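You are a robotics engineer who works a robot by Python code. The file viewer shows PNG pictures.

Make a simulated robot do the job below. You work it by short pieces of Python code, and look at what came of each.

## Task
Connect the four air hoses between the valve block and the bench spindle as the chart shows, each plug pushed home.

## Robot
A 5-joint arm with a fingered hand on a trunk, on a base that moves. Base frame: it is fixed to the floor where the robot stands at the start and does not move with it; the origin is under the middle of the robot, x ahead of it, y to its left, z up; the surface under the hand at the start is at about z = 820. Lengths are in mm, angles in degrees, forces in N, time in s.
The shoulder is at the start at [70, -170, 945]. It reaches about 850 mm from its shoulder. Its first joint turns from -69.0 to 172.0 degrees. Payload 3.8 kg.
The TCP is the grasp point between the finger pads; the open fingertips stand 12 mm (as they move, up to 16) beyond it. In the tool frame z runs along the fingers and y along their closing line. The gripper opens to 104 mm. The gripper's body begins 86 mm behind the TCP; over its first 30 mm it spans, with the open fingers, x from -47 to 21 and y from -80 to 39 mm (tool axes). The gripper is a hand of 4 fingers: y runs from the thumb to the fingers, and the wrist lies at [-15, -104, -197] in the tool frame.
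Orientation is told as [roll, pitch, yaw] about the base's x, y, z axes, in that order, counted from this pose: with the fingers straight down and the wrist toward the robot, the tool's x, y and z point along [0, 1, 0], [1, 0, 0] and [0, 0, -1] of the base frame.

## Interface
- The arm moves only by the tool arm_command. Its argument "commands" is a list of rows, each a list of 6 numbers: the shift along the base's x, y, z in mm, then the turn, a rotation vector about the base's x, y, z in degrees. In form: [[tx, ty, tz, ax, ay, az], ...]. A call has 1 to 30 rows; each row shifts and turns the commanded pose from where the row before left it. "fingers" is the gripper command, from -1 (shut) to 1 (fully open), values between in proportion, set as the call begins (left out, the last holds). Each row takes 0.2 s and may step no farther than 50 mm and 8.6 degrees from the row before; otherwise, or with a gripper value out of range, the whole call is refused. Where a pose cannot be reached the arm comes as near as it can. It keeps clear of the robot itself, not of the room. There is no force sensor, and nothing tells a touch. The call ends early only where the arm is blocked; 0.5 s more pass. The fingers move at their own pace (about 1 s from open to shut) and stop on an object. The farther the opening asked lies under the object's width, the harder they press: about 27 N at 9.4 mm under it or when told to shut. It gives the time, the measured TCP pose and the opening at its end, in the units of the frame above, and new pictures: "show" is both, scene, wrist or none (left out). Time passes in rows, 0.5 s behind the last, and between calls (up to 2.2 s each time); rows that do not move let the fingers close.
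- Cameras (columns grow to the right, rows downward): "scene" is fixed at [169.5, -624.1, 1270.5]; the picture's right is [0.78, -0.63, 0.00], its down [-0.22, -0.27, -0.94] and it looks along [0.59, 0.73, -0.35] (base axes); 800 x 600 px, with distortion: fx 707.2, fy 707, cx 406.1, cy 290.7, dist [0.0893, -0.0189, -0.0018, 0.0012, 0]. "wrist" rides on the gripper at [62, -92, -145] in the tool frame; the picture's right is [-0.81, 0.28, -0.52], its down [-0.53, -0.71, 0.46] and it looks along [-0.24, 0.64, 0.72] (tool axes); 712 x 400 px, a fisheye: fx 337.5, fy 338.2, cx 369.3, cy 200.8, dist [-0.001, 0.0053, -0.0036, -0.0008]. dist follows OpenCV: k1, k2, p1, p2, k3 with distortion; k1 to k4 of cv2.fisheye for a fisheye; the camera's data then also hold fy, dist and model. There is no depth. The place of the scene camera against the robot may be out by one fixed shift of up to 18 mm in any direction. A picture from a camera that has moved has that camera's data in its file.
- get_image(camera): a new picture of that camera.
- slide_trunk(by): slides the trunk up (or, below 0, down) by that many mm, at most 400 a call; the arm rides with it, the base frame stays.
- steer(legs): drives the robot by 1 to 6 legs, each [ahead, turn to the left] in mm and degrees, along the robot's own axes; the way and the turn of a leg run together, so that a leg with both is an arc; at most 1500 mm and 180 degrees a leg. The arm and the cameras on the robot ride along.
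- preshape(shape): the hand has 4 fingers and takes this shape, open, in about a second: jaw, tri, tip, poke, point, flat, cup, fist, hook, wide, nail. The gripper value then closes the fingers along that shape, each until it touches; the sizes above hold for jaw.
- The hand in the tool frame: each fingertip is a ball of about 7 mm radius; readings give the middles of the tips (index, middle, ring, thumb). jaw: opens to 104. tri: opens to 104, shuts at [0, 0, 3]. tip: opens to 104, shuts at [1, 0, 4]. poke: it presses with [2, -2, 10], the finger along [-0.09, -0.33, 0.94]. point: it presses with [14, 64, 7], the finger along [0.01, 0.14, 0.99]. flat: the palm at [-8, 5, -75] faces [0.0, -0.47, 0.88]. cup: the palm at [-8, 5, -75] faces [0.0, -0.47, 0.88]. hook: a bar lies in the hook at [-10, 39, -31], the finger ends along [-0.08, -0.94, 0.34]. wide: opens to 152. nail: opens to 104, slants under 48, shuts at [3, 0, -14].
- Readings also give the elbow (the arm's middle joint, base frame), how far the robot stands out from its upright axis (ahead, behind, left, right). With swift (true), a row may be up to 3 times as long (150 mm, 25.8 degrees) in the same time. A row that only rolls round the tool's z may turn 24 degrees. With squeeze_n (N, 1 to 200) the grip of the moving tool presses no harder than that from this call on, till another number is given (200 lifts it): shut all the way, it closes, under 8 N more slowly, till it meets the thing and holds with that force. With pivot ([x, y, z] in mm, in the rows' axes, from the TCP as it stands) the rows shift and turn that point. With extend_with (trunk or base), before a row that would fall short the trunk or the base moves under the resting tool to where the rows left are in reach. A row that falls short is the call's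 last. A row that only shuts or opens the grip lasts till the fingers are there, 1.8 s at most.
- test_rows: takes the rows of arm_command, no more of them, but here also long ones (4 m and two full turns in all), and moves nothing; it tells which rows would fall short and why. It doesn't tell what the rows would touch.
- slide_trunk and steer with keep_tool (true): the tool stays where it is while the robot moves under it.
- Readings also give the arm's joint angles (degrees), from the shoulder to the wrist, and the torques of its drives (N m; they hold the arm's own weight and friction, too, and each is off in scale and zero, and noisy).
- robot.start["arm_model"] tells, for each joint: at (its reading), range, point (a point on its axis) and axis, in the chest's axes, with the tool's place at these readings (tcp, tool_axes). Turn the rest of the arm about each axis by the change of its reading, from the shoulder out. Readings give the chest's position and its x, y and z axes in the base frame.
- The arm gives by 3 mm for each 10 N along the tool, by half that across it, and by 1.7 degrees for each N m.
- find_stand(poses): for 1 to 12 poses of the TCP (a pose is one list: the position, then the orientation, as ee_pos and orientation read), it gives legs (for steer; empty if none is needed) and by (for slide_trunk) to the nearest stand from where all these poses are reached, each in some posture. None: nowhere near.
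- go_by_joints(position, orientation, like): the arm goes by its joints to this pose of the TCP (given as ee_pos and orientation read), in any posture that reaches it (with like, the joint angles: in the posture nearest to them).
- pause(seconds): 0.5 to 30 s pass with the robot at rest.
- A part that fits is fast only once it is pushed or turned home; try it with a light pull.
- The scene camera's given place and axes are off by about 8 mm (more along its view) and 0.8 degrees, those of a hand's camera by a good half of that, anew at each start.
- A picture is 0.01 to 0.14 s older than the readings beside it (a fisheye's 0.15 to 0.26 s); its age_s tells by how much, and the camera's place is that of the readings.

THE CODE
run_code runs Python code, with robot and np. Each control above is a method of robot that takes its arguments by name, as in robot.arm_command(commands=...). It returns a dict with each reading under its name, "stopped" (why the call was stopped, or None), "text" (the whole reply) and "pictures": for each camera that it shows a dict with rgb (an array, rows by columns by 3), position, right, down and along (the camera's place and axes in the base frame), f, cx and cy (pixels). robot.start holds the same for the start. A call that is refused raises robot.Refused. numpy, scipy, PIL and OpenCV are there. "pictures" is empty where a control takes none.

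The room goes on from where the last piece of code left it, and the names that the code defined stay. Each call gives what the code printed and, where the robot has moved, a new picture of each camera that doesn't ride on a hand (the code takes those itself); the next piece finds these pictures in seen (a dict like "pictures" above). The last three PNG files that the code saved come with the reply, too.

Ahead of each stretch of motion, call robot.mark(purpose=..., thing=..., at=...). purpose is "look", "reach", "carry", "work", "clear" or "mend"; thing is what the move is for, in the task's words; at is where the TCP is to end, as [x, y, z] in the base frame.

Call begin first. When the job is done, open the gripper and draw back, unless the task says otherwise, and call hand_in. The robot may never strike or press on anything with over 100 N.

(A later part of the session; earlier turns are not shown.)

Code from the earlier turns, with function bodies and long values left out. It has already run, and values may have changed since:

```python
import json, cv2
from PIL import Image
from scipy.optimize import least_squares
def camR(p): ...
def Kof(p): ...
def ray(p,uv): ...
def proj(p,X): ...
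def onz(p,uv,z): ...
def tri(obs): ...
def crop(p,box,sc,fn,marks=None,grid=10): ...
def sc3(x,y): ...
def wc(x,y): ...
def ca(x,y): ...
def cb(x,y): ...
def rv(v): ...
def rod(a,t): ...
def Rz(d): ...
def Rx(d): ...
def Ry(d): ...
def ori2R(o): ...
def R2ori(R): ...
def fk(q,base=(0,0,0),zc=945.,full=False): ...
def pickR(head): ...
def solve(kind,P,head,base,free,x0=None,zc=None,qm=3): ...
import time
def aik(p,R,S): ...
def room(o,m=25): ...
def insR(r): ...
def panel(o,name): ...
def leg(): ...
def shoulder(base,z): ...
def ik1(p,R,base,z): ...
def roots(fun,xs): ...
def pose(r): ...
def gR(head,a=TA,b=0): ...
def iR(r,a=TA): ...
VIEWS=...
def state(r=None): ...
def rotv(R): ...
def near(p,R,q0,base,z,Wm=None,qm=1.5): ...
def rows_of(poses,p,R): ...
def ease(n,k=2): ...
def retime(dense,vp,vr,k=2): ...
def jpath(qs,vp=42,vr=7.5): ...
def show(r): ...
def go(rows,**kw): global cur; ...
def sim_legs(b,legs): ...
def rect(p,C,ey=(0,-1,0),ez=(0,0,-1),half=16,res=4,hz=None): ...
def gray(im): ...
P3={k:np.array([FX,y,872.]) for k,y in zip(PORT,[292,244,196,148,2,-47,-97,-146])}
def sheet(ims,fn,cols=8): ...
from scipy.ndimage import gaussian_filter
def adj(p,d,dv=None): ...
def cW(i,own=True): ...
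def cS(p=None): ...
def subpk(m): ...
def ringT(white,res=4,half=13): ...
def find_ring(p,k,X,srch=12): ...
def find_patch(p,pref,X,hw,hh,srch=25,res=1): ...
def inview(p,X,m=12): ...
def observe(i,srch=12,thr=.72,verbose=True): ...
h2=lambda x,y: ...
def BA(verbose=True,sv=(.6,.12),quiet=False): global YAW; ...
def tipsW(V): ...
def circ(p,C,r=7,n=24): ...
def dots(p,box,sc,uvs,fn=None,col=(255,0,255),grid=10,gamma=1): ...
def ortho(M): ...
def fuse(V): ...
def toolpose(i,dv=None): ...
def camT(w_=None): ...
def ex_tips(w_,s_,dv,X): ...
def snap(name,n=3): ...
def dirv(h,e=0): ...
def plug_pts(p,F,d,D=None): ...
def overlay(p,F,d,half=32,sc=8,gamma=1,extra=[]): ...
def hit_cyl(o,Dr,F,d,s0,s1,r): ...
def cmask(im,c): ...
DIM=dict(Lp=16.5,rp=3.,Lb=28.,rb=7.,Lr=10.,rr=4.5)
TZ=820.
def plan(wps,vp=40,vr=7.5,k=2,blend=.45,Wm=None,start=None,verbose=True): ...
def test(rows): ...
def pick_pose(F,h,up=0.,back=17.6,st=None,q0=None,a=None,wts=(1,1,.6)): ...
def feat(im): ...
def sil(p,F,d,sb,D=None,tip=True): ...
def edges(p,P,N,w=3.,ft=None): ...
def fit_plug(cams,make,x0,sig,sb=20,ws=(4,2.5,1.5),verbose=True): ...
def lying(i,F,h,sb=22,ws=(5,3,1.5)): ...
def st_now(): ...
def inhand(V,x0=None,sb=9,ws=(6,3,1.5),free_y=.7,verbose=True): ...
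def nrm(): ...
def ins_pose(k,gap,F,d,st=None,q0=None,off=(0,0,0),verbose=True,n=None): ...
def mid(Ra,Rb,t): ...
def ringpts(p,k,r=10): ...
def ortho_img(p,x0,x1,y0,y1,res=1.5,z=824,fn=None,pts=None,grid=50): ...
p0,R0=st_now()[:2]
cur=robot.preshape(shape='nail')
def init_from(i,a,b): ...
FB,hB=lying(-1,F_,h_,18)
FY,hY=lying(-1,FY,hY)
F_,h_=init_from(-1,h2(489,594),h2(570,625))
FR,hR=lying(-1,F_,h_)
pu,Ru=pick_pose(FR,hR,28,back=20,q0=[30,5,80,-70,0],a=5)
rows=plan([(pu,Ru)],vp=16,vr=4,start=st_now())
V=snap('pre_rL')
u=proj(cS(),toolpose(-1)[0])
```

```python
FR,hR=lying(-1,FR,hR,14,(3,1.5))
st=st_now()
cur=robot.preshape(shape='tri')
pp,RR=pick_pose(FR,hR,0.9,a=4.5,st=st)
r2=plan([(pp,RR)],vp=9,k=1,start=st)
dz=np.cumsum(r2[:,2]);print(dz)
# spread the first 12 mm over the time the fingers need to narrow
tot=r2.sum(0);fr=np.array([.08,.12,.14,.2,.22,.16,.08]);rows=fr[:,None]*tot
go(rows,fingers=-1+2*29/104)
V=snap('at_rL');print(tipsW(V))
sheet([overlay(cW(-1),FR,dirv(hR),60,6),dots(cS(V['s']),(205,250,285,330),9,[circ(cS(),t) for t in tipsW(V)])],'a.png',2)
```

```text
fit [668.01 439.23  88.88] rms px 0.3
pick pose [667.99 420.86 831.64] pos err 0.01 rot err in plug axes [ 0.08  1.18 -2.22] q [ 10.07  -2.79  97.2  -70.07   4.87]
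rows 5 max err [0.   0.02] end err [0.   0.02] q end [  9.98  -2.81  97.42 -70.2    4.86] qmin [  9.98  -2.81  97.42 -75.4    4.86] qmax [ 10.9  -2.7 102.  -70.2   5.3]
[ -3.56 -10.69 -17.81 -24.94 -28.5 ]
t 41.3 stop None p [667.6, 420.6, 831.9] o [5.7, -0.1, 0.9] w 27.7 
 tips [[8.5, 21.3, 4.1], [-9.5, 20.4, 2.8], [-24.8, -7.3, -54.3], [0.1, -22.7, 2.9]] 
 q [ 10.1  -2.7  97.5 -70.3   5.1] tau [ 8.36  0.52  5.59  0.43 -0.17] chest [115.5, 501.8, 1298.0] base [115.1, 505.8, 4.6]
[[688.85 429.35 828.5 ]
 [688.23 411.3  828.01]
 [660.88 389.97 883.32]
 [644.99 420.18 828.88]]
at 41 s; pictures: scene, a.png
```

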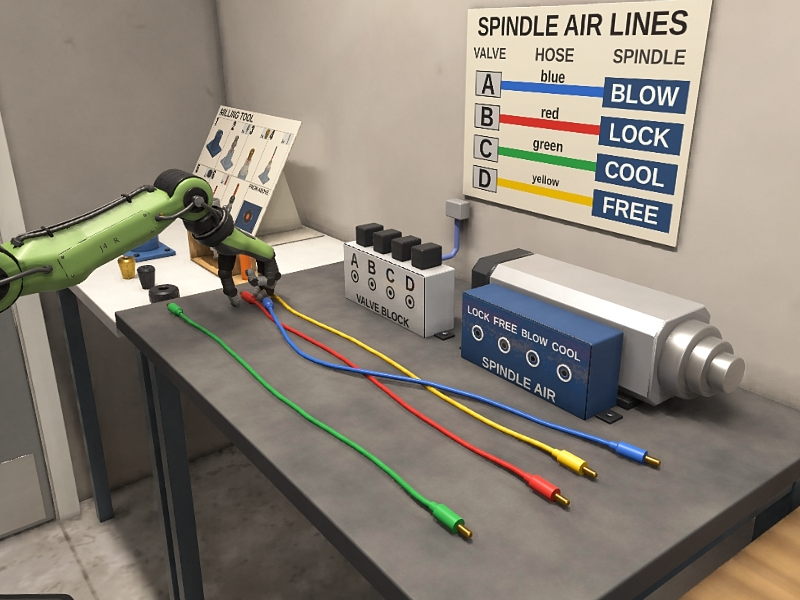

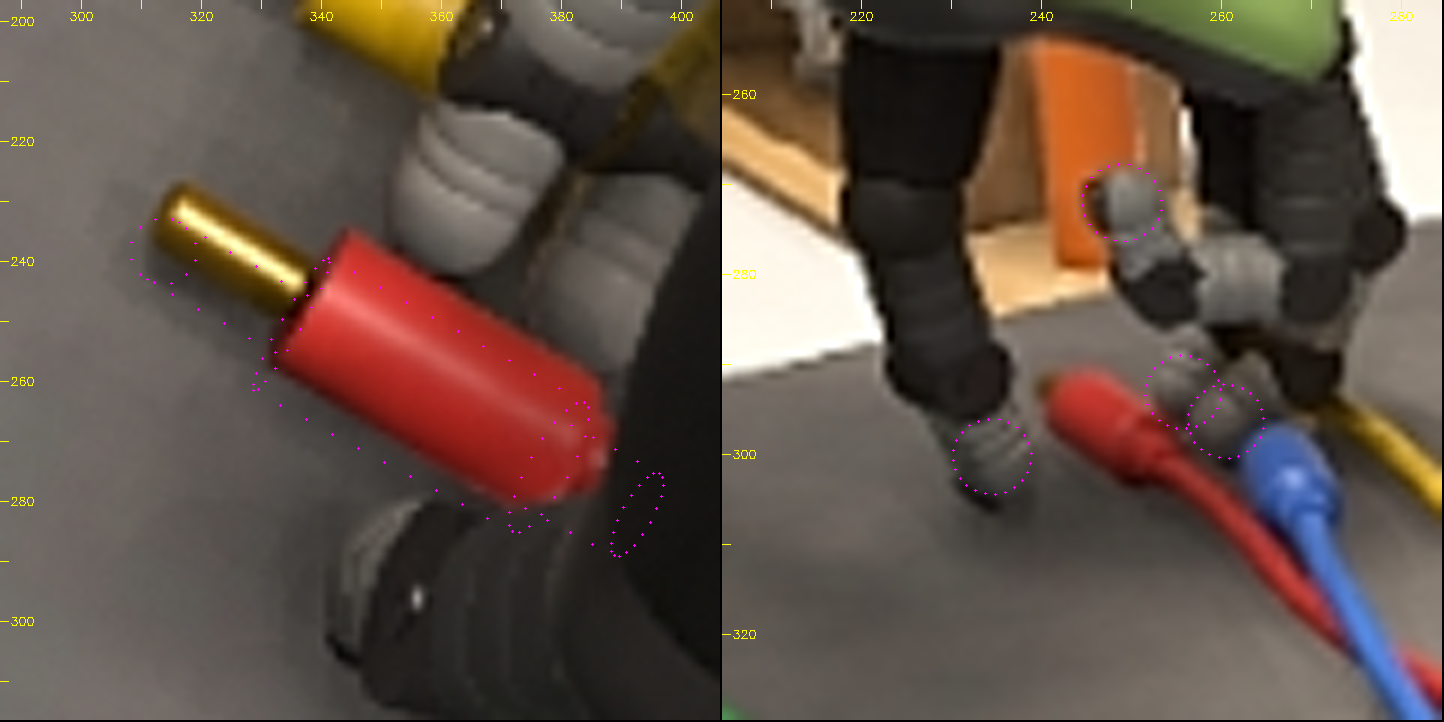

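```python
FR,hR=lying(-1,FR+[3,0,0],hR,20,(4,2,1.5))
tp=toolpose(-1)[0];dx=FR[0]-0.3-(tp[0]-.6);print(dx)
go([[dx*.8,0,.7,0,0,0],[0]*6,[0]*6,[0]*6],fingers=-1,squeeze_n=6)
V=snap('shut_rL',1);x,F,d,p=inhand(V);a=overlay(p,F,d,45,6)
print(tipsW(V));sheet([a],'a.png',1)
```

```text
fit [671.44 438.61  87.32] rms px 0.455
4.049707256772649
t 42.7 stop None p [672.2, 420.1, 832.7] o [5.6, -0.1, 0.9] w 10.8 
 tips [[9.2, 11.7, 4.1], [-8.7, 11.9, 3.1], [-25.2, -6.6, -56.1], [0.1, -13.5, 2.6]] 
 q [ 10.7  -2.6  96.7 -70.1   5.1] tau [ 7.51 -0.29  5.72  0.27 -0.12] chest [115.9, 501.8, 1297.9] base [115.1, 505.8, 4.6]
fit [19.   -1.63  3.89 -1.25  0.3 ] rms px 0.25
[[683.41 429.98 829.41]
 [683.88 412.08 828.65]
 [665.73 389.56 885.94]
 [658.35 420.4  830.01]]
at 43 s; pictures: scene, a.png
```

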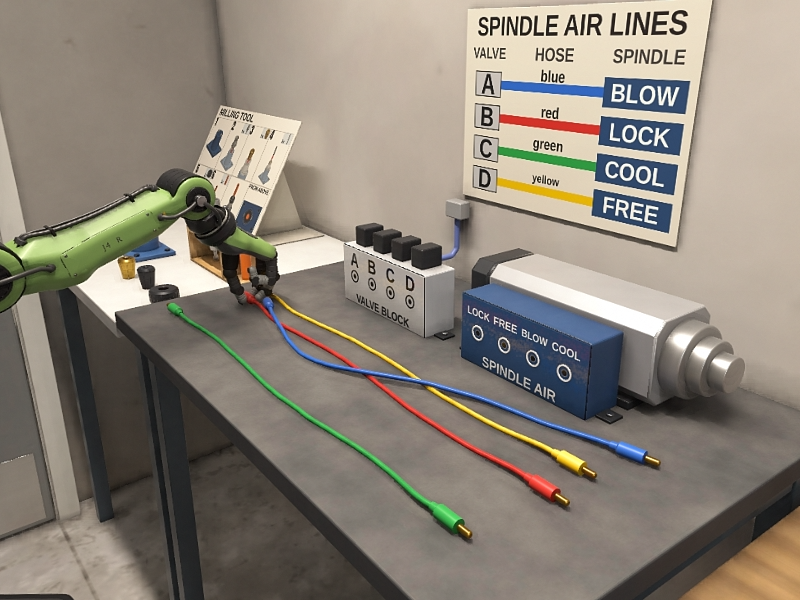

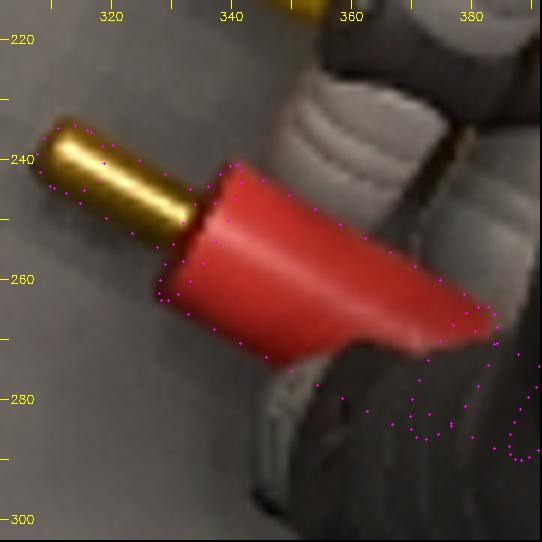

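```python
robot.mark(purpose='carry',thing='red hose plug to valve port B',at=[710,248,871])
ims=[a]
go([[0,0,4,0,0,0],[0,0,6,0,0,0],[0,0,4,0,0,0]])
V=snap('lift_rL',1);x,F,d,p=inhand(V,x);ims.append(overlay(p,F,d,45,6))
cur=robot.pause(seconds=1.0);show(cur)
V=snap('lift2_rL',1);x,F,d,p=inhand(V,x);ims.append(overlay(p,F,d,45,6))
sheet(ims,'a.png',3)
```

```text
t 44.0 stop None p [671.6, 420.7, 845.6] o [5.7, -0.1, 0.9] w 9.4 
 tips [[8.6, 11.3, 3.6], [-8.7, 11.9, 3.1], [-25.5, -5.5, -66.1], [0.1, -13.5, 2.6]] 
 q [ 11.1  -2.8  99.  -72.8   5.1] tau [ 9.37 -0.58  6.52  0.46 -0.13] chest [116.7, 502.7, 1298.4] base [115.1, 505.8, 4.6]
fit [19.31 -2.56  2.51 -3.32  1.25] rms px 0.28
t 45.3 stop None p [671.6, 420.9, 845.7] o [5.7, -0.1, 1.0] w 10.4 
 tips [[8.6, 11.3, 3.6], [-8.7, 11.9, 3.1], [-25.5, -5.5, -66.1], [0.1, -13.5, 2.6]] 
 q [ 11.1  -2.8  99.  -72.8   5.1] tau [ 8.88 -0.11  6.5   0.56 -0.11] chest [116.7, 502.7, 1298.4] base [115.1, 505.8, 4.6]
fit [19.24 -2.4   2.76 -3.05  1.65] rms px 0.345
at 45 s; pictures: scene, a.png
```

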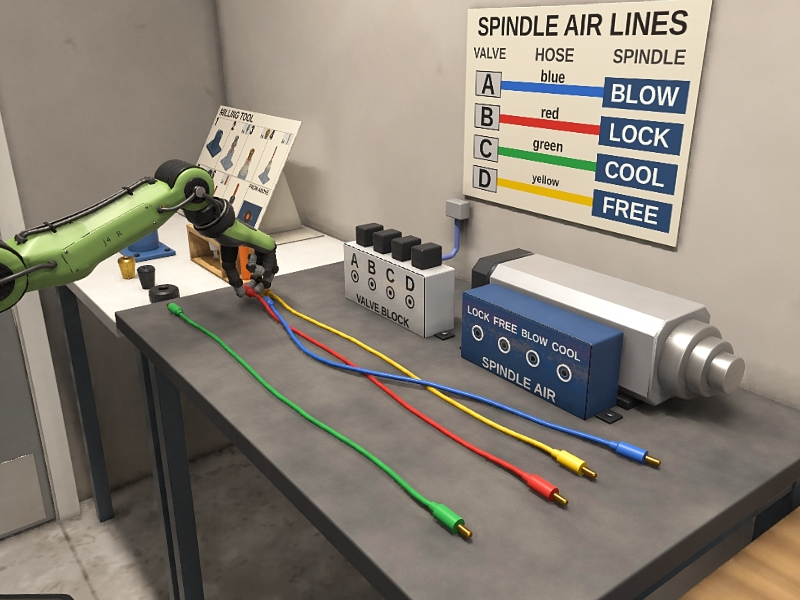

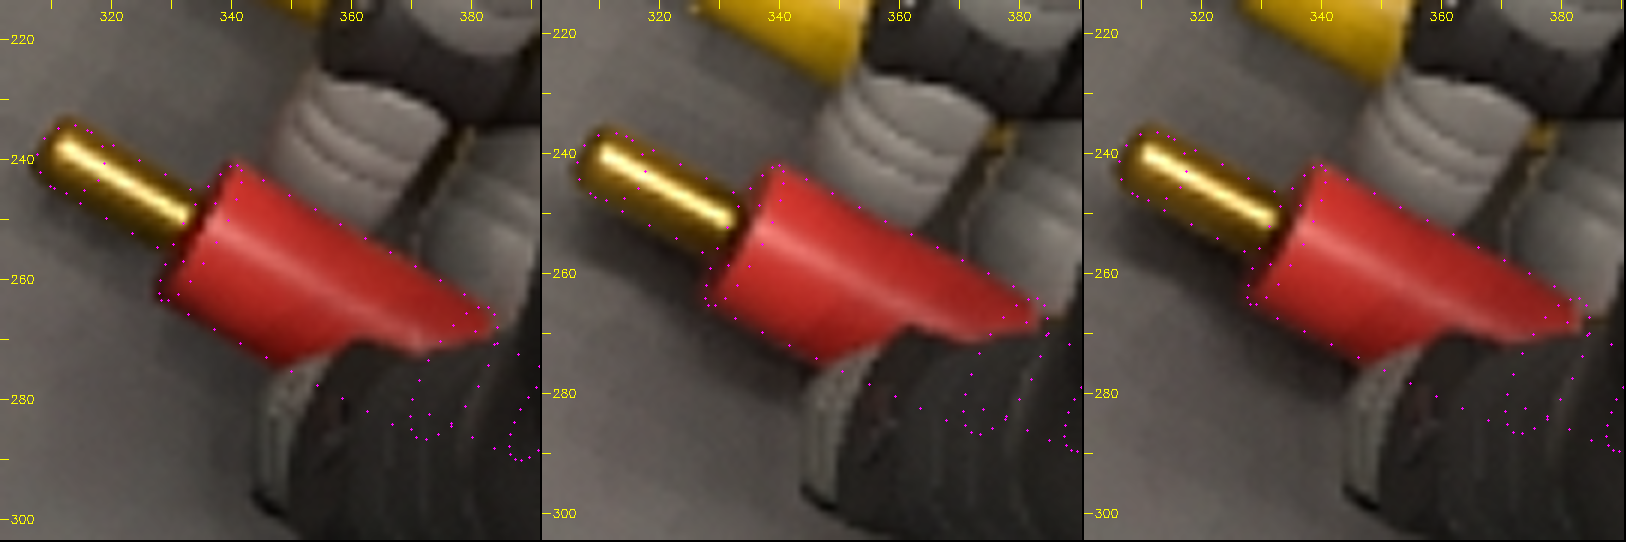

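```python
FT,dT=np.array([19.2,-1.4,4.6]),dirv(-1,4)
p3,R3=ins_pose('B',60,FT,dT)
p0,R0=st_now()[:2]
rows=plan([(p0+[-18,-6,16],mid(R0,R3,.1)),([628,368,880],mid(R0,R3,.5))],vp=18,vr=6,start=st_now());go(rows)
V=snap('mid_rL',1);x,F,d,p=inhand(V,x)
dots(cW(-1),(0,0,712,400),2,[plug_pts(p,F,d)],'a.png',grid=20);Image.fromarray(overlay(p,F,d,45,6)).save('b.png')
```

```text
ins B 60 [709.37 250.09 871.26] err 0.0 q [  31.86   14.73   75.31 -104.98   91.11] roll 24.4
rows 10 max err [0.04 7.98] end err [0.04 7.98] q end [ 10.99   4.87 109.45 -97.62  51.84] qmin [  9.48  -2.8   99.   -97.62   5.1 ] qmax [ 11.1    4.87 109.45 -72.8   51.84]
t 47.6 stop None p [626.8, 368.4, 879.8] o [15.5, 17.9, -39.7] w 9.9 
 tips [[8.6, 11.3, 3.9], [-8.7, 11.9, 3.1], [-25.5, -5.5, -66.1], [1.6, -13.8, 2.4]] 
 q [ 10.9   4.9 109.4 -97.4  51.6] tau [ 8.27  2.45  5.95  0.24 -0.18] chest [116.5, 502.7, 1298.4] base [115.1, 505.8, 4.6]
fit [18.98 -1.54  4.68 -2.81  0.54] rms px 0.28
at 48 s; pictures: scene, a.png, b.png
```

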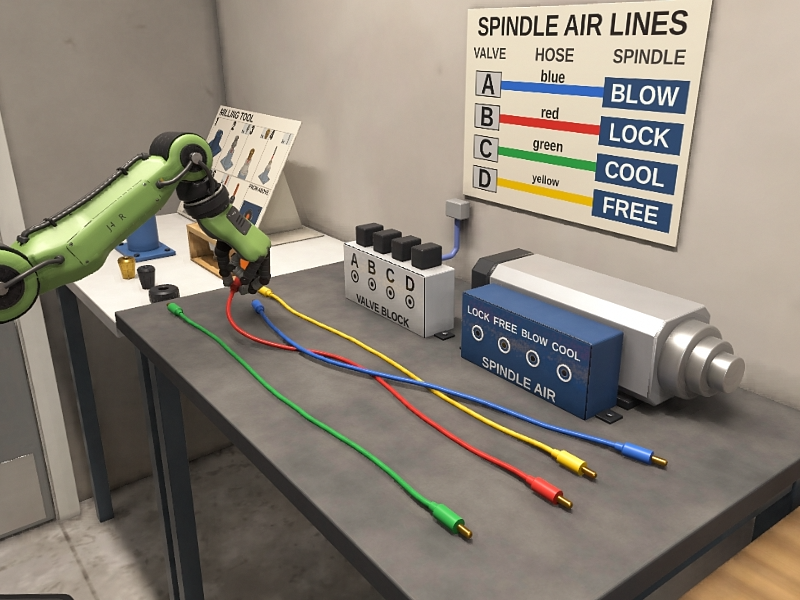

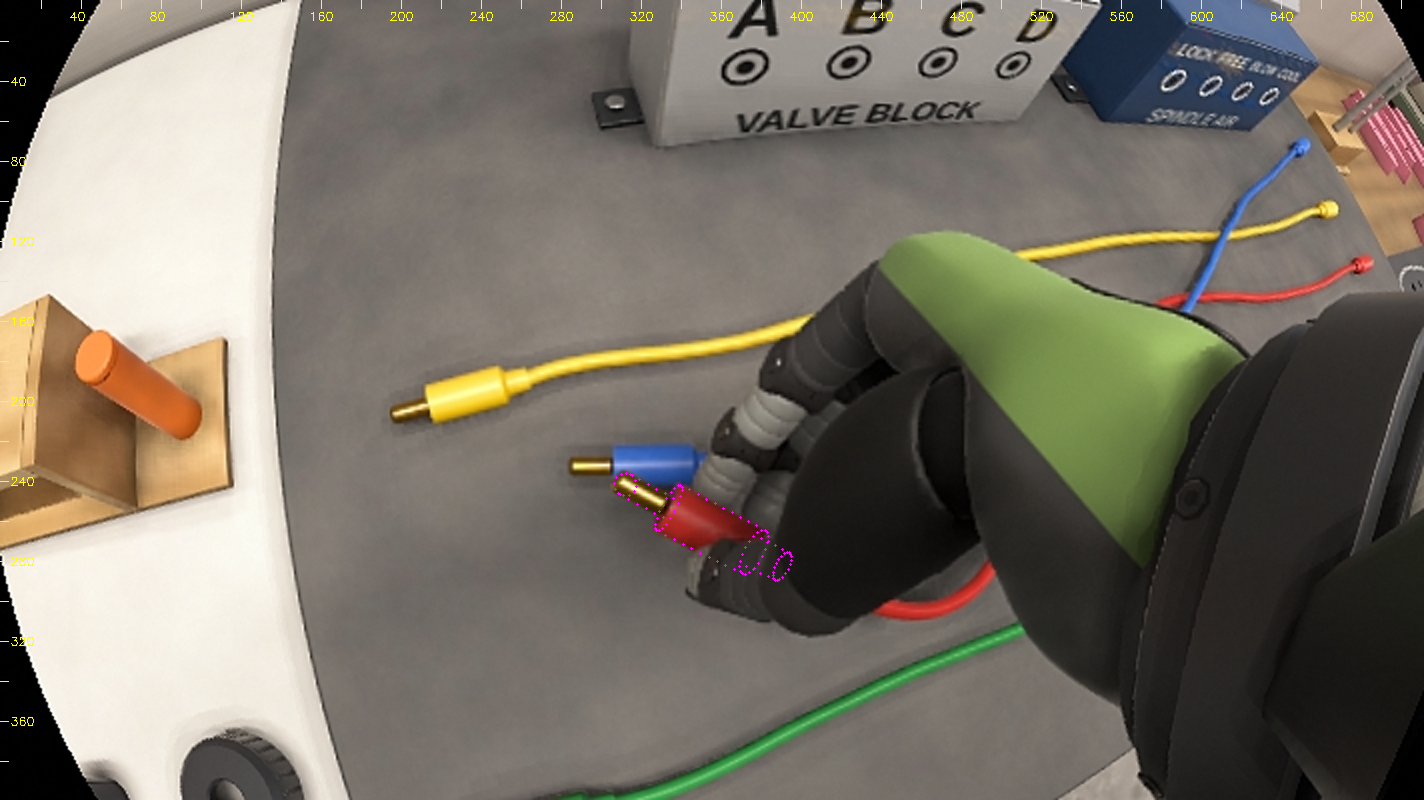

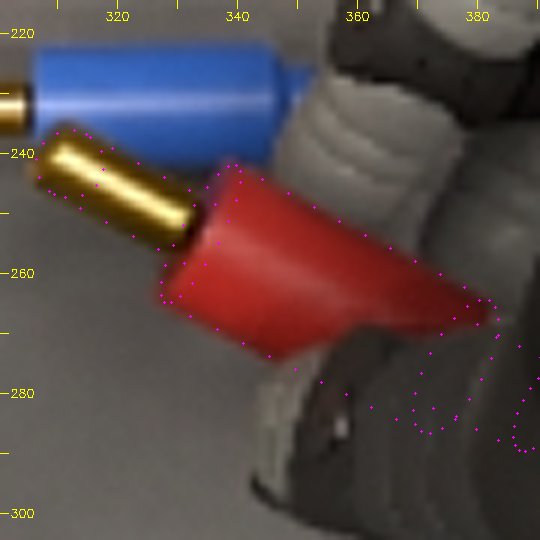

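```python
i=len(VIEWS)-1;observe(i,6)
for j in range(5,i):
    if VIEWS[j]['name'] in('pre_rL','so_A','lift_rL'): observe(j,4,.8)
BA(sv=(.45,.08),quiet=True)
x,F,d,p=inhand(V,x);tp,tR=toolpose(-1)
sheet([overlay(cS(V['s']),tp+tR@F,tR@d,22,16,gamma=.7,extra=[circ(cS(),t) for t in tp+np.array(cur['fingertips'])[[0,1,3]]@tR.T]),overlay(p,F,d,44,8)],'a.png',2)
ortho_img(cS(V['s']),440,860,-380,530,1.6,fn='b.png')
```

```text
16 ['A:0.94', 'B:0.96', 'C:0.94', 'D:0.94', 'LOCK:0.86', 'FREE:0.82', 'BLOW:0.80', 'COOL:0.76']
8 []
11 ['cD:0.96', 'cy:0.94']
14 ['cD:0.95', 'cy:0.93']
0 24 rms 0.21 worst vTR [-0.5  -0.21] [-0.38 -0.09  0.17 -0.08 -0.   -0.02]
1 14 rms 0.27 worst vTR [ 0.67 -0.8 ] [-0.2  -0.11  0.24  0.06 -0.01 -0.  ]
2 28 rms 0.45 worst vTR [-0.75  2.32] [ 0.36 -0.03 -0.52 -0.03 -0.02 -0.03]
3 2 rms 0.06 worst cb [-0.09 -0.06] [ 0.12  0.14 -0.05  0.03 -0.01  0.05]
4 4 rms 0.08 worst A [-0.19 -0.02] [-0.11  0.2   0.28 -0.05 -0.02  0.04]
10 3 rms 0.03 worst cD [-0.05  0.01] [ 0.06  0.12 -0.05  0.    0.01  0.04]
11 2 rms 0.03 worst cD [-0.    0.06] [-0.01 -0.05 -0.07  0.01  0.02 -0.01]
14 2 rms 0.05 worst cD [0.02 0.07] [-0.02 -0.09 -0.18  0.03  0.05 -0.02]
16 8 rms 0.03 worst C [ 0.01 -0.04] [ 0.17 -0.08  0.15  0.01 -0.03 -0.03]
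s 34 rms 0.16 worst sTL [-0.61 -0.08] 
w [ 0.49  0.85 -4.06  0.36  0.21  0.2 ] [0.41 0.52 0.63 0.1  0.05 0.05]
s [ 5.21 11.05  7.52  0.21 -0.46  0.16] [1.24 1.08 1.01 0.07 0.07 0.08] yaw -1.2581591164636072 0.09887165354467292
A [806.21 300.53 869.03] [0.55 0.5  0.61]
B [805.11 250.56 869.03] [0.53 0.49 0.61]
C [804.01 200.59 869.03] [0.53 0.5  0.61]
D [802.91 150.61 869.03] [0.54 0.52 0.61]
LOCK [799.35   0.7  869.76] [0.59 0.52 0.6 ]
FREE [798.26 -49.23 869.76] [0.62 0.51 0.6 ]
BLOW [797.17 -99.16 869.76] [0.65 0.52 0.6 ]
COOL [ 796.08 -149.09  869.76] [0.69 0.54 0.6 ]
fit [19.07 -1.56  4.64 -2.85  0.32] rms px 0.28
at 48 s; pictures: a.png, b.png
```

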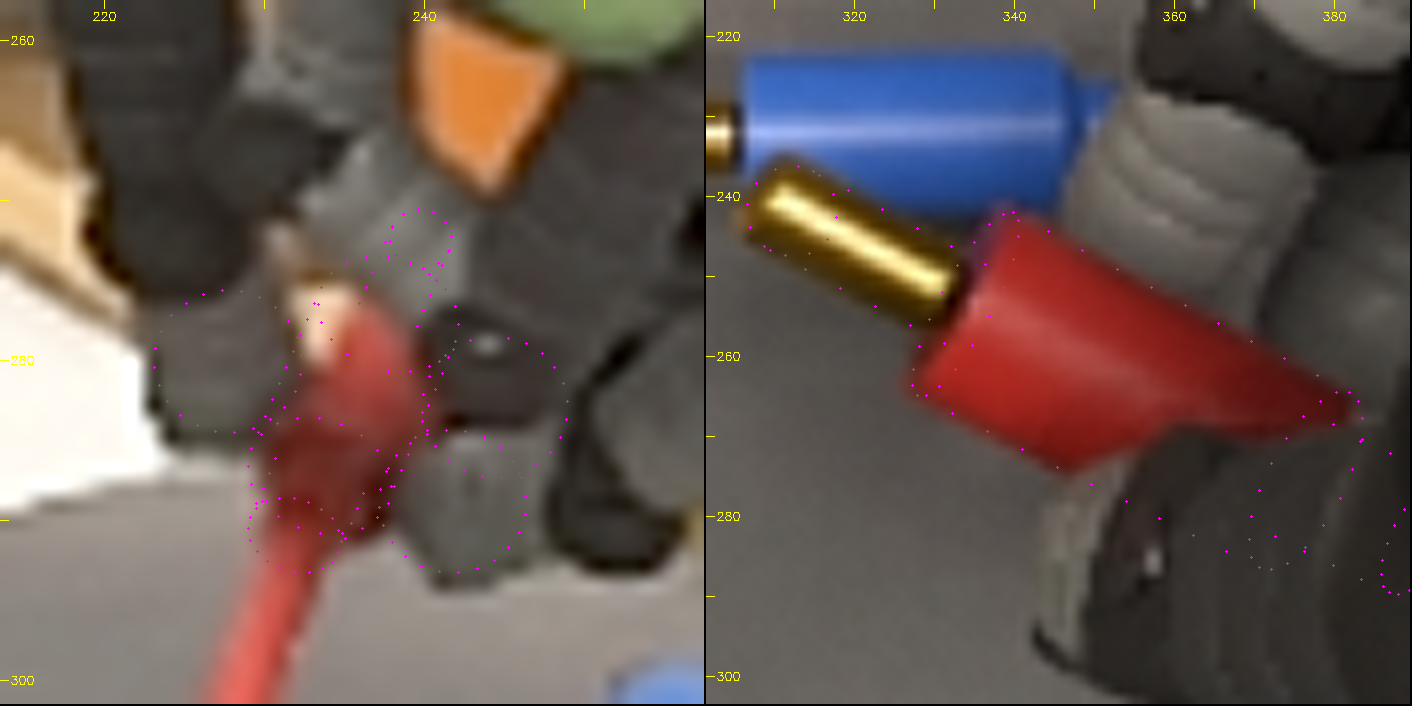

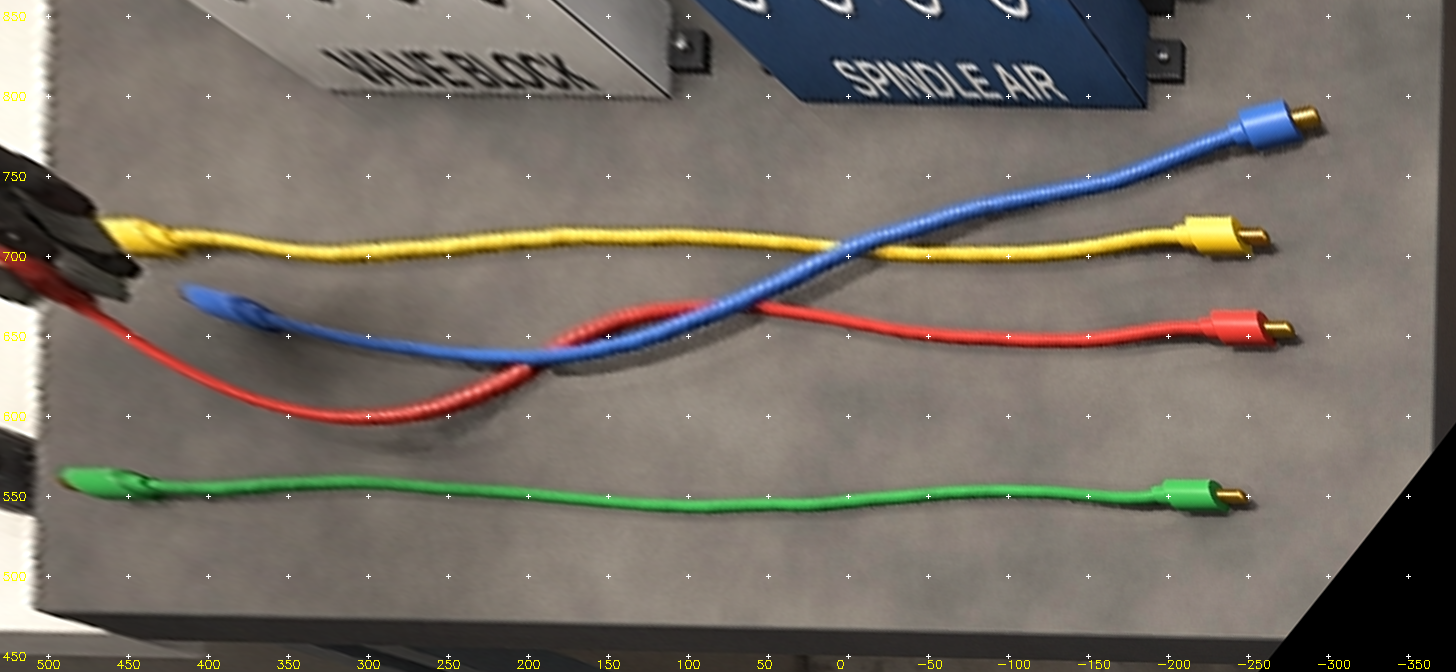

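```python
def hats(c,n):
    g=np.linspace(-1,1,n);return np.maximum(0,1-np.abs(np.clip(c,-1,1)[:,None]-g)/(g[1]-g[0]))
def synth_fit(p,F0,d0,sb=4.5,ss=4,blur=.75,verbose=True,D=None,fixed_tilt=False):
    """refine a plug's pose (all but its distance) by rendering its front part; returns F,d"""
    D=D or DIM;o=p['position'];v=F0-o;v/=np.linalg.norm(v);a=np.cross(d0,v);a/=np.linalg.norm(a);b=np.cross(a,d0);f=np.cross(v,a);f*=np.sign(f@d0)
    cs=proj(p,np.array([F0+s_*d0+c*a for s_ in(-sb-3,D['Lp']+5) for c in(-12,12)]));x0,y0=np.floor(cs.min(0)).astype(int);x1,y1=np.ceil(cs.max(0)).astype(int)
    us=x0-.5+(np.arange((x1-x0)*ss)+.5)/ss;vs=y0-.5+(np.arange((y1-y0)*ss)+.5)/ss;U,V_=np.meshgrid(us,vs);Dr=ray(p,np.c_[U.ravel(),V_.ravel()]);sh=U.shape
    dist=np.linalg.norm(F0-o);E=Dr/(Dr@v)[:,None]*dist;ea=E@a;ef=E@f
    down=lambda B:gaussian_filter(B.reshape(*sh,-1),(blur*ss,blur*ss,0)).reshape(sh[0]//ss,ss,sh[1]//ss,ss,-1).mean((1,3)).reshape(-1,B.shape[1])
    pa,pf_=down(np.c_[ea,ef]).T;roi=(pf_>-sb)&(pf_<D['Lp']+2.5)&(np.abs(pa)<np.where(pf_<4,D['rb']+1.6,D['rp']+2.))
    Y=p['rgb'][y0:y1,x0:x1].reshape(-1,3).astype(float)[roi];px=dist/p['f']/ss
    sm=lambda t:np.clip(.5+t/px/1.5,0,1)
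    def pose_(x):
        d=d0+np.tan(np.radians(x[2]))*a+np.tan(np.radians(x[3]))*b;return F0+x[0]*f+x[1]*a,d/np.linalg.norm(d)
    def model(x):
        F,d=pose_(x);w=F-o;n=np.cross(d,Dr);n/=np.linalg.norm(n,axis=1)[:,None];c=-(n@w)   # signed distance of the ray from the axis
        Dd=Dr@d;cp=np.sqrt(1-Dd**2);s_=(Dd*(Dr@w)-w@d)/cp**2   # axial place of the closest approach
        k=-Dd/cp;hb=np.sqrt(np.maximum(D['rb']**2-c*c,0));hp=np.sqrt(np.maximum(D['rp']**2-c*c,0))
        inb=sm(D['rb']-np.abs(c));side=inb*sm(-(s_+k*hb)*cp);face=inb*sm(-(s_-np.abs(k)*hb)*cp)-side;face=np.maximum(face,0)
        L=D['Lp']-D['rp'];dp=np.hypot(c,np.maximum(s_-L,0)*cp);pin=sm(D['rp']-dp)*sm((s_+k*hp)*cp)*(1-side);face=face*(1-pin);bg=1-side-face-pin
        tipw=np.clip((s_-L+1)/2,0,1)
        B=np.c_[side[:,None]*hats(c/D['rb'],9),face[:,None]*hats(c/D['rb'],2),(pin*(1-tipw))[:,None]*hats(c/D['rp'],7),(pin*tipw)[:,None]*hats(dp/D['rp']*2-1,3),(bg[:,None,None]*hats(ea/9,3)[:,:,None]*hats(ef/12-.6,3)[:,None,:]).reshape(len(c),-1)]
        B=down(B)[roi];co=np.linalg.solve(B.T@B+1e-4*np.eye(B.shape[1]),B.T@Y);return B@co
    o_=least_squares(lambda x:np.r_[(model(x)-Y).ravel()/4,x[3]*(100 if fixed_tilt else .05),x[4]*0] if False else np.r_[(model(x)-Y).ravel()/4,x[3]*(100 if fixed_tilt else .05)],np.zeros(4),diff_step=None,x_scale=[.3,.3,1,2],jac='3-point',loss='soft_l1',max_nfev=12)
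    F,d=pose_(o_.x)
    if verbose: print(' synth',o_.x,'rms',(np.sqrt((o_.fun**2).mean())*4).round(1),'F',F,'yaw,pitch',np.degrees([np.arctan2(d[1],d[0]),np.arcsin(d[2])]))
    synth_fit.im=p['rgb'][y0:y1,x0:x1].copy();m=synth_fit.im.copy().reshape(-1,3);m[roi]=np.clip(model(o_.x),0,255);synth_fit.m=m.reshape(synth_fit.im.shape)
    return F,d
byname={V_['name']:j for j,V_ in enumerate(VIEWS)}
t=time.time();ims=[]
for nm,Fw,hw in [('at_bL',[788.1,408,827.4],87.6),('at_rL',[671.4,438.6,827.4],87.3)]:
    j=byname[nm];Fw,hw=lying(j,Fw,hw,20,(3,1.5));tp,tR=toolpose(j);pj=dict(camT(),rgb=VIEWS[j]['p']['rgb']);Ft=tR.T@(Fw-tp);dt=tR.T@dirv(hw);print(nm,'true',Ft,np.degrees([np.arctan2(dt[1],dt[0]),np.arcsin(dt[2])]))
    synth_fit(pj,Ft,dt);ims+=[cv2.resize(k_,None,fx=7,fy=7,interpolation=cv2.INTER_CUBIC) for k_ in(synth_fit.im,synth_fit.m)]
for nm in ['shut_rL','lift2_rL','mid_rL']:
    j=byname[nm];x_,F_,d_,pj=inhand(VIEWS[j],x,verbose=False);print(nm,F_,x_);synth_fit(pj,F_,d_);ims+=[cv2.resize(k_,None,fx=7,fy=7,interpolation=cv2.INTER_CUBIC) for k_ in(synth_fit.im,synth_fit.m)]
sheet(ims,'a.png',4);print(time.time()-t)
```

```text
fit [787.86 408.33  87.91] rms px 0.375
at_bL true [17.56  0.69  5.24] [1.08 2.67]
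 synth [ 1.07 -0.42 -0.35 -4.63] rms 12.6 F [18.59  1.18  5.25] yaw,pitch [-1.05 -1.45]
fit [671.44 438.7   87.19] rms px 0.41
at_rL true [17.93  4.04  6.56] [3.73 5.69]
 synth [ 1.53  0.31  0.29 -9.94] rms 12.1 F [19.41  3.97  7.03] yaw,pitch [-1.87 -2.53]
shut_rL [19.23 -2.56  3.12] [19.23 -1.9   3.4  -1.95 -0.82]
 synth [ 1.24  0.38 -0.3   5.67] rms 12.4 F [20.42 -2.76  3.58] yaw,pitch [1.23 3.89]
lift2_rL [19.33 -3.59  2.99] [19.33 -2.34  2.73 -3.71  0.79]
 synth [ 2.56  0.37 -0.97 -9.47] rms 10.1 F [21.78 -3.74  3.79] yaw,pitch [-7.65 -7.88]
mid_rL [19.09 -2.57  4.65] [19.09 -1.58  4.61 -2.97  0.11]
 synth [ 1.72 -0.22  0.24 -0.01] rms 14.6 F [20.78 -2.24  4.92] yaw,pitch [-3.19  0.22]
75.54571342468262
at 48 s; pictures: a.png
```

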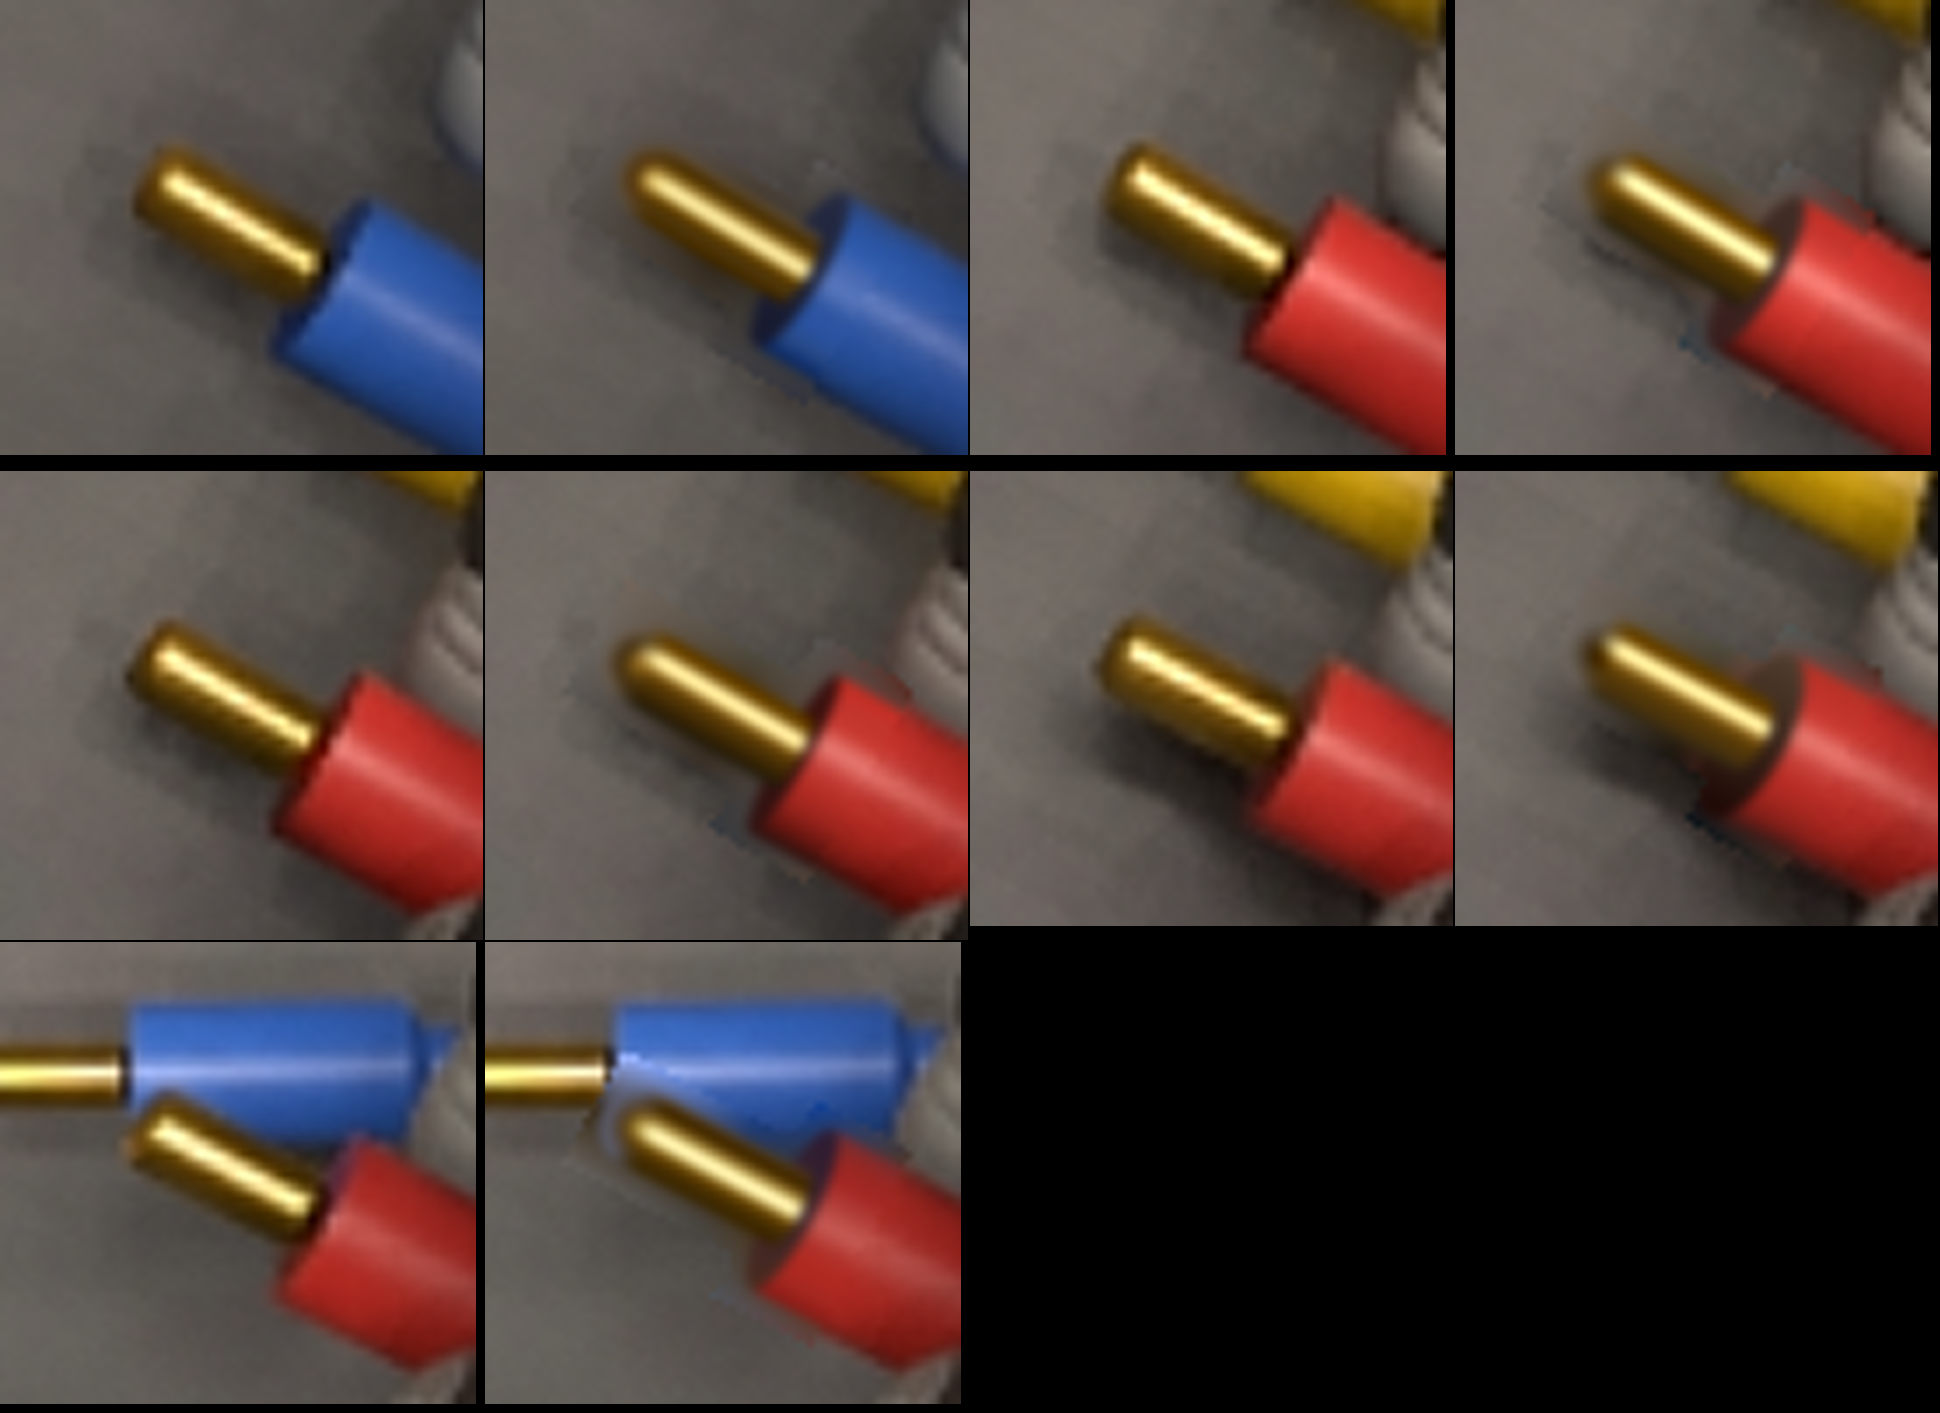

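```python
ims=[rect(cW(byname['mid_rL']),P3[k],half=16,res=12) for k in 'AB']+[rect(cW(1),P3[k],half=16,res=12) for k in ('FREE','BLOW')]
def unroll(p,F,d,res=14,s0=-6,s1=20,hw=10):
    o=p['position'];v=F-o;v/=np.linalg.norm(v);a=np.cross(d,v);a/=np.linalg.norm(a);f=np.cross(v,a);f*=np.sign(f@d)
    S_,C_=np.meshgrid(np.arange(s0,s1,1/res),np.arange(-hw,hw+1e-6,1/res));uv=proj(p,(F+S_[...,None]*f+C_[...,None]*a).reshape(-1,3)).reshape(*S_.shape,2).astype(np.float32)
    return cv2.remap(p['rgb'],uv[...,0],uv[...,1],cv2.INTER_LANCZOS4),np.degrees(np.arcsin(-v@d))
def rim(p,F,d,ch):
    im,th=unroll(p,F,d,10,-6,8,7);g=gaussian_filter(im[...,ch].astype(float),(3,1));c=np.arange(-7,7.01,.1);out=[]
    for j in np.where(np.abs(c)<=6.01)[0][::4]:
        row=g[j];lo_i=45+row[45:85].argmin() if abs(c[j])<3.6 else None
        gr=-np.gradient(row);m=slice(25,80);k=25+gr[m].argmax();w_=np.maximum(gr[k-6:k+7]-.5*gr[k],0);out.append((c[j],-6+(np.arange(k-6,k+7)@w_/w_.sum())/10))
    out=np.array(out);A=np.c_[np.ones(len(out)),out[:,0],-np.sqrt(49-out[:,0]**2)];o=least_squares(lambda y:A@y-out[:,1],np.zeros(3),loss='soft_l1',f_scale=.1)
    return np.degrees(np.arcsin(np.clip(o.x[2],-1,1))),o.x[0],th,np.sqrt((o.fun**2).mean())
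U=[]
for nm,ch in [('at_bL',2),('at_rL',0),('shut2_bL',2),('shut_rL',0),('lift2_rL',0),('mid_rL',0)]:
    j=byname[nm];pj=dict(camT(),rgb=VIEWS[j]['p']['rgb'])
    if nm[:2]=='at':
        Fw,hw=lying(j,*{'at_bL':([788.1,408],87.6),'at_rL':([671.4,438.6],87.3)}[nm],20,(3,1.5));tp,tR=toolpose(j);F_,d_=tR.T@(Fw-tp),tR.T@dirv(hw)
    else: x_,F_,d_,pj=inhand(VIEWS[j],x,verbose=False)
    print(nm,'rim angle, s0, model angle, rms',np.array(rim(pj,F_,d_,ch)));U.append(unroll(pj,F_,d_)[0])
sheet(ims,'a.png',4);sheet(U,'b.png',3)
```

```text
fit [787.86 408.33  87.91] rms px 0.375
at_bL rim angle, s0, model angle, rms [ 6.94  0.05 11.11  0.1 ]
fit [671.44 438.7   87.19] rms px 0.41
at_rL rim angle, s0, model angle, rms [3.6  0.05 6.84 0.06]
shut2_bL rim angle, s0, model angle, rms [ 8.01  0.28 18.31  0.09]
shut_rL rim angle, s0, model angle, rms [ 5.91  0.7  15.42  0.07]
lift2_rL rim angle, s0, model angle, rms [11.16  1.05 14.93  0.05]
mid_rL rim angle, s0, model angle, rms [16.29  1.84 15.08  0.27]
at 48 s; pictures: a.png, b.png
```

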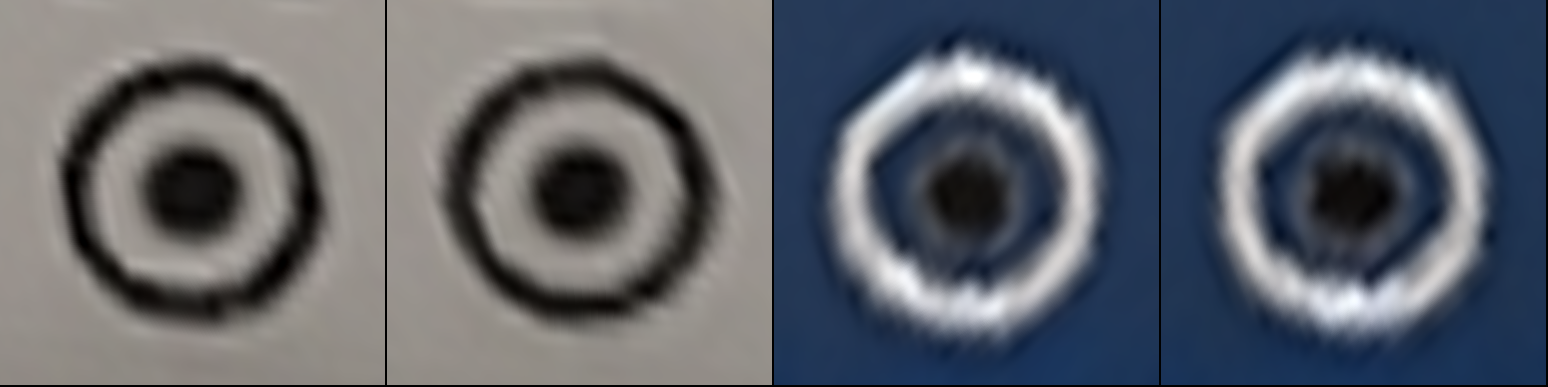

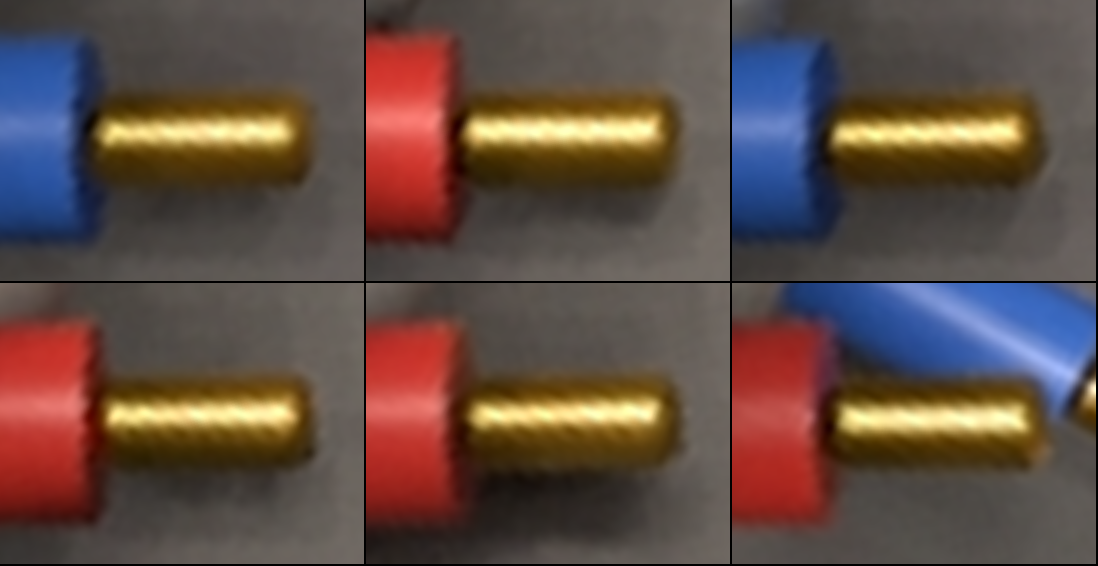

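```python
DIM=dict(Lp=16.,rp=3.15,Lb=28.,rb=7.,Lr=10.,rr=4.5)
FT,dT=np.array([19.6,-2.6,4.6]),dirv(-3,0.3)
p3,R3=ins_pose('B',50,FT,dT,q0=state()[2])
p0,R0=st_now()[:2]
rows=plan([([665,285,880],mid(R0,R3,.75)),(p3,R3)],vp=20,vr=6,start=st_now());go(rows)
V=snap('so_B',6);x,F,d,p=inhand(V,x);print(F,d,'rim',np.array(rim(p,F,d,0)));tp,tR=toolpose(-1);i=len(VIEWS)-1
dots(cW(i),(0,0,712,400),2,[plug_pts(p,F,d)]+[ringpts(cW(i),k) for k in 'ABCD'],'a.png',grid=20)
sheet([unroll(p,F,d,24)[0],overlay(cS(V['s']),tp+tR@F,tR@d,24,14,gamma=.7)],'b.png',2)
```

```text
ins B 50 [719.32 249.09 872.41] err 0.0 q [  37.29   14.51   66.13 -105.26   89.48] roll 25.5
rows 12 max err [0.   0.41] end err [0. 0.] q end [  37.29   14.51   66.13 -105.26   89.48] qmin [  10.9     4.9    66.13 -110.09   51.6 ] qmax [ 37.29  14.51 109.4  -97.4   89.48]
t 50.7 stop None p [720.7, 248.2, 873.4] o [-1.1, 25.4, -94.8] w 10.8 
 tips [[8.6, 11.3, 3.9], [-9.2, 10.9, 2.7], [-25.5, -5.5, -66.1], [1.6, -13.8, 2.4]] 
 q [  37.1   14.5   66.5 -105.5   89.8] tau [14.34  4.82  5.47 -0.05 -0.09] chest [117.0, 502.7, 1298.4] base [115.1, 505.8, 4.6]
fit [18.59 -0.74  7.24 -3.95 -3.7 ] rms px 0.27
[18.59 -2.02  6.04] [ 1.   -0.07 -0.06] rim [38.87  3.76 18.9   0.56]
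at 52 s; pictures: scene, a.png, b.png
```

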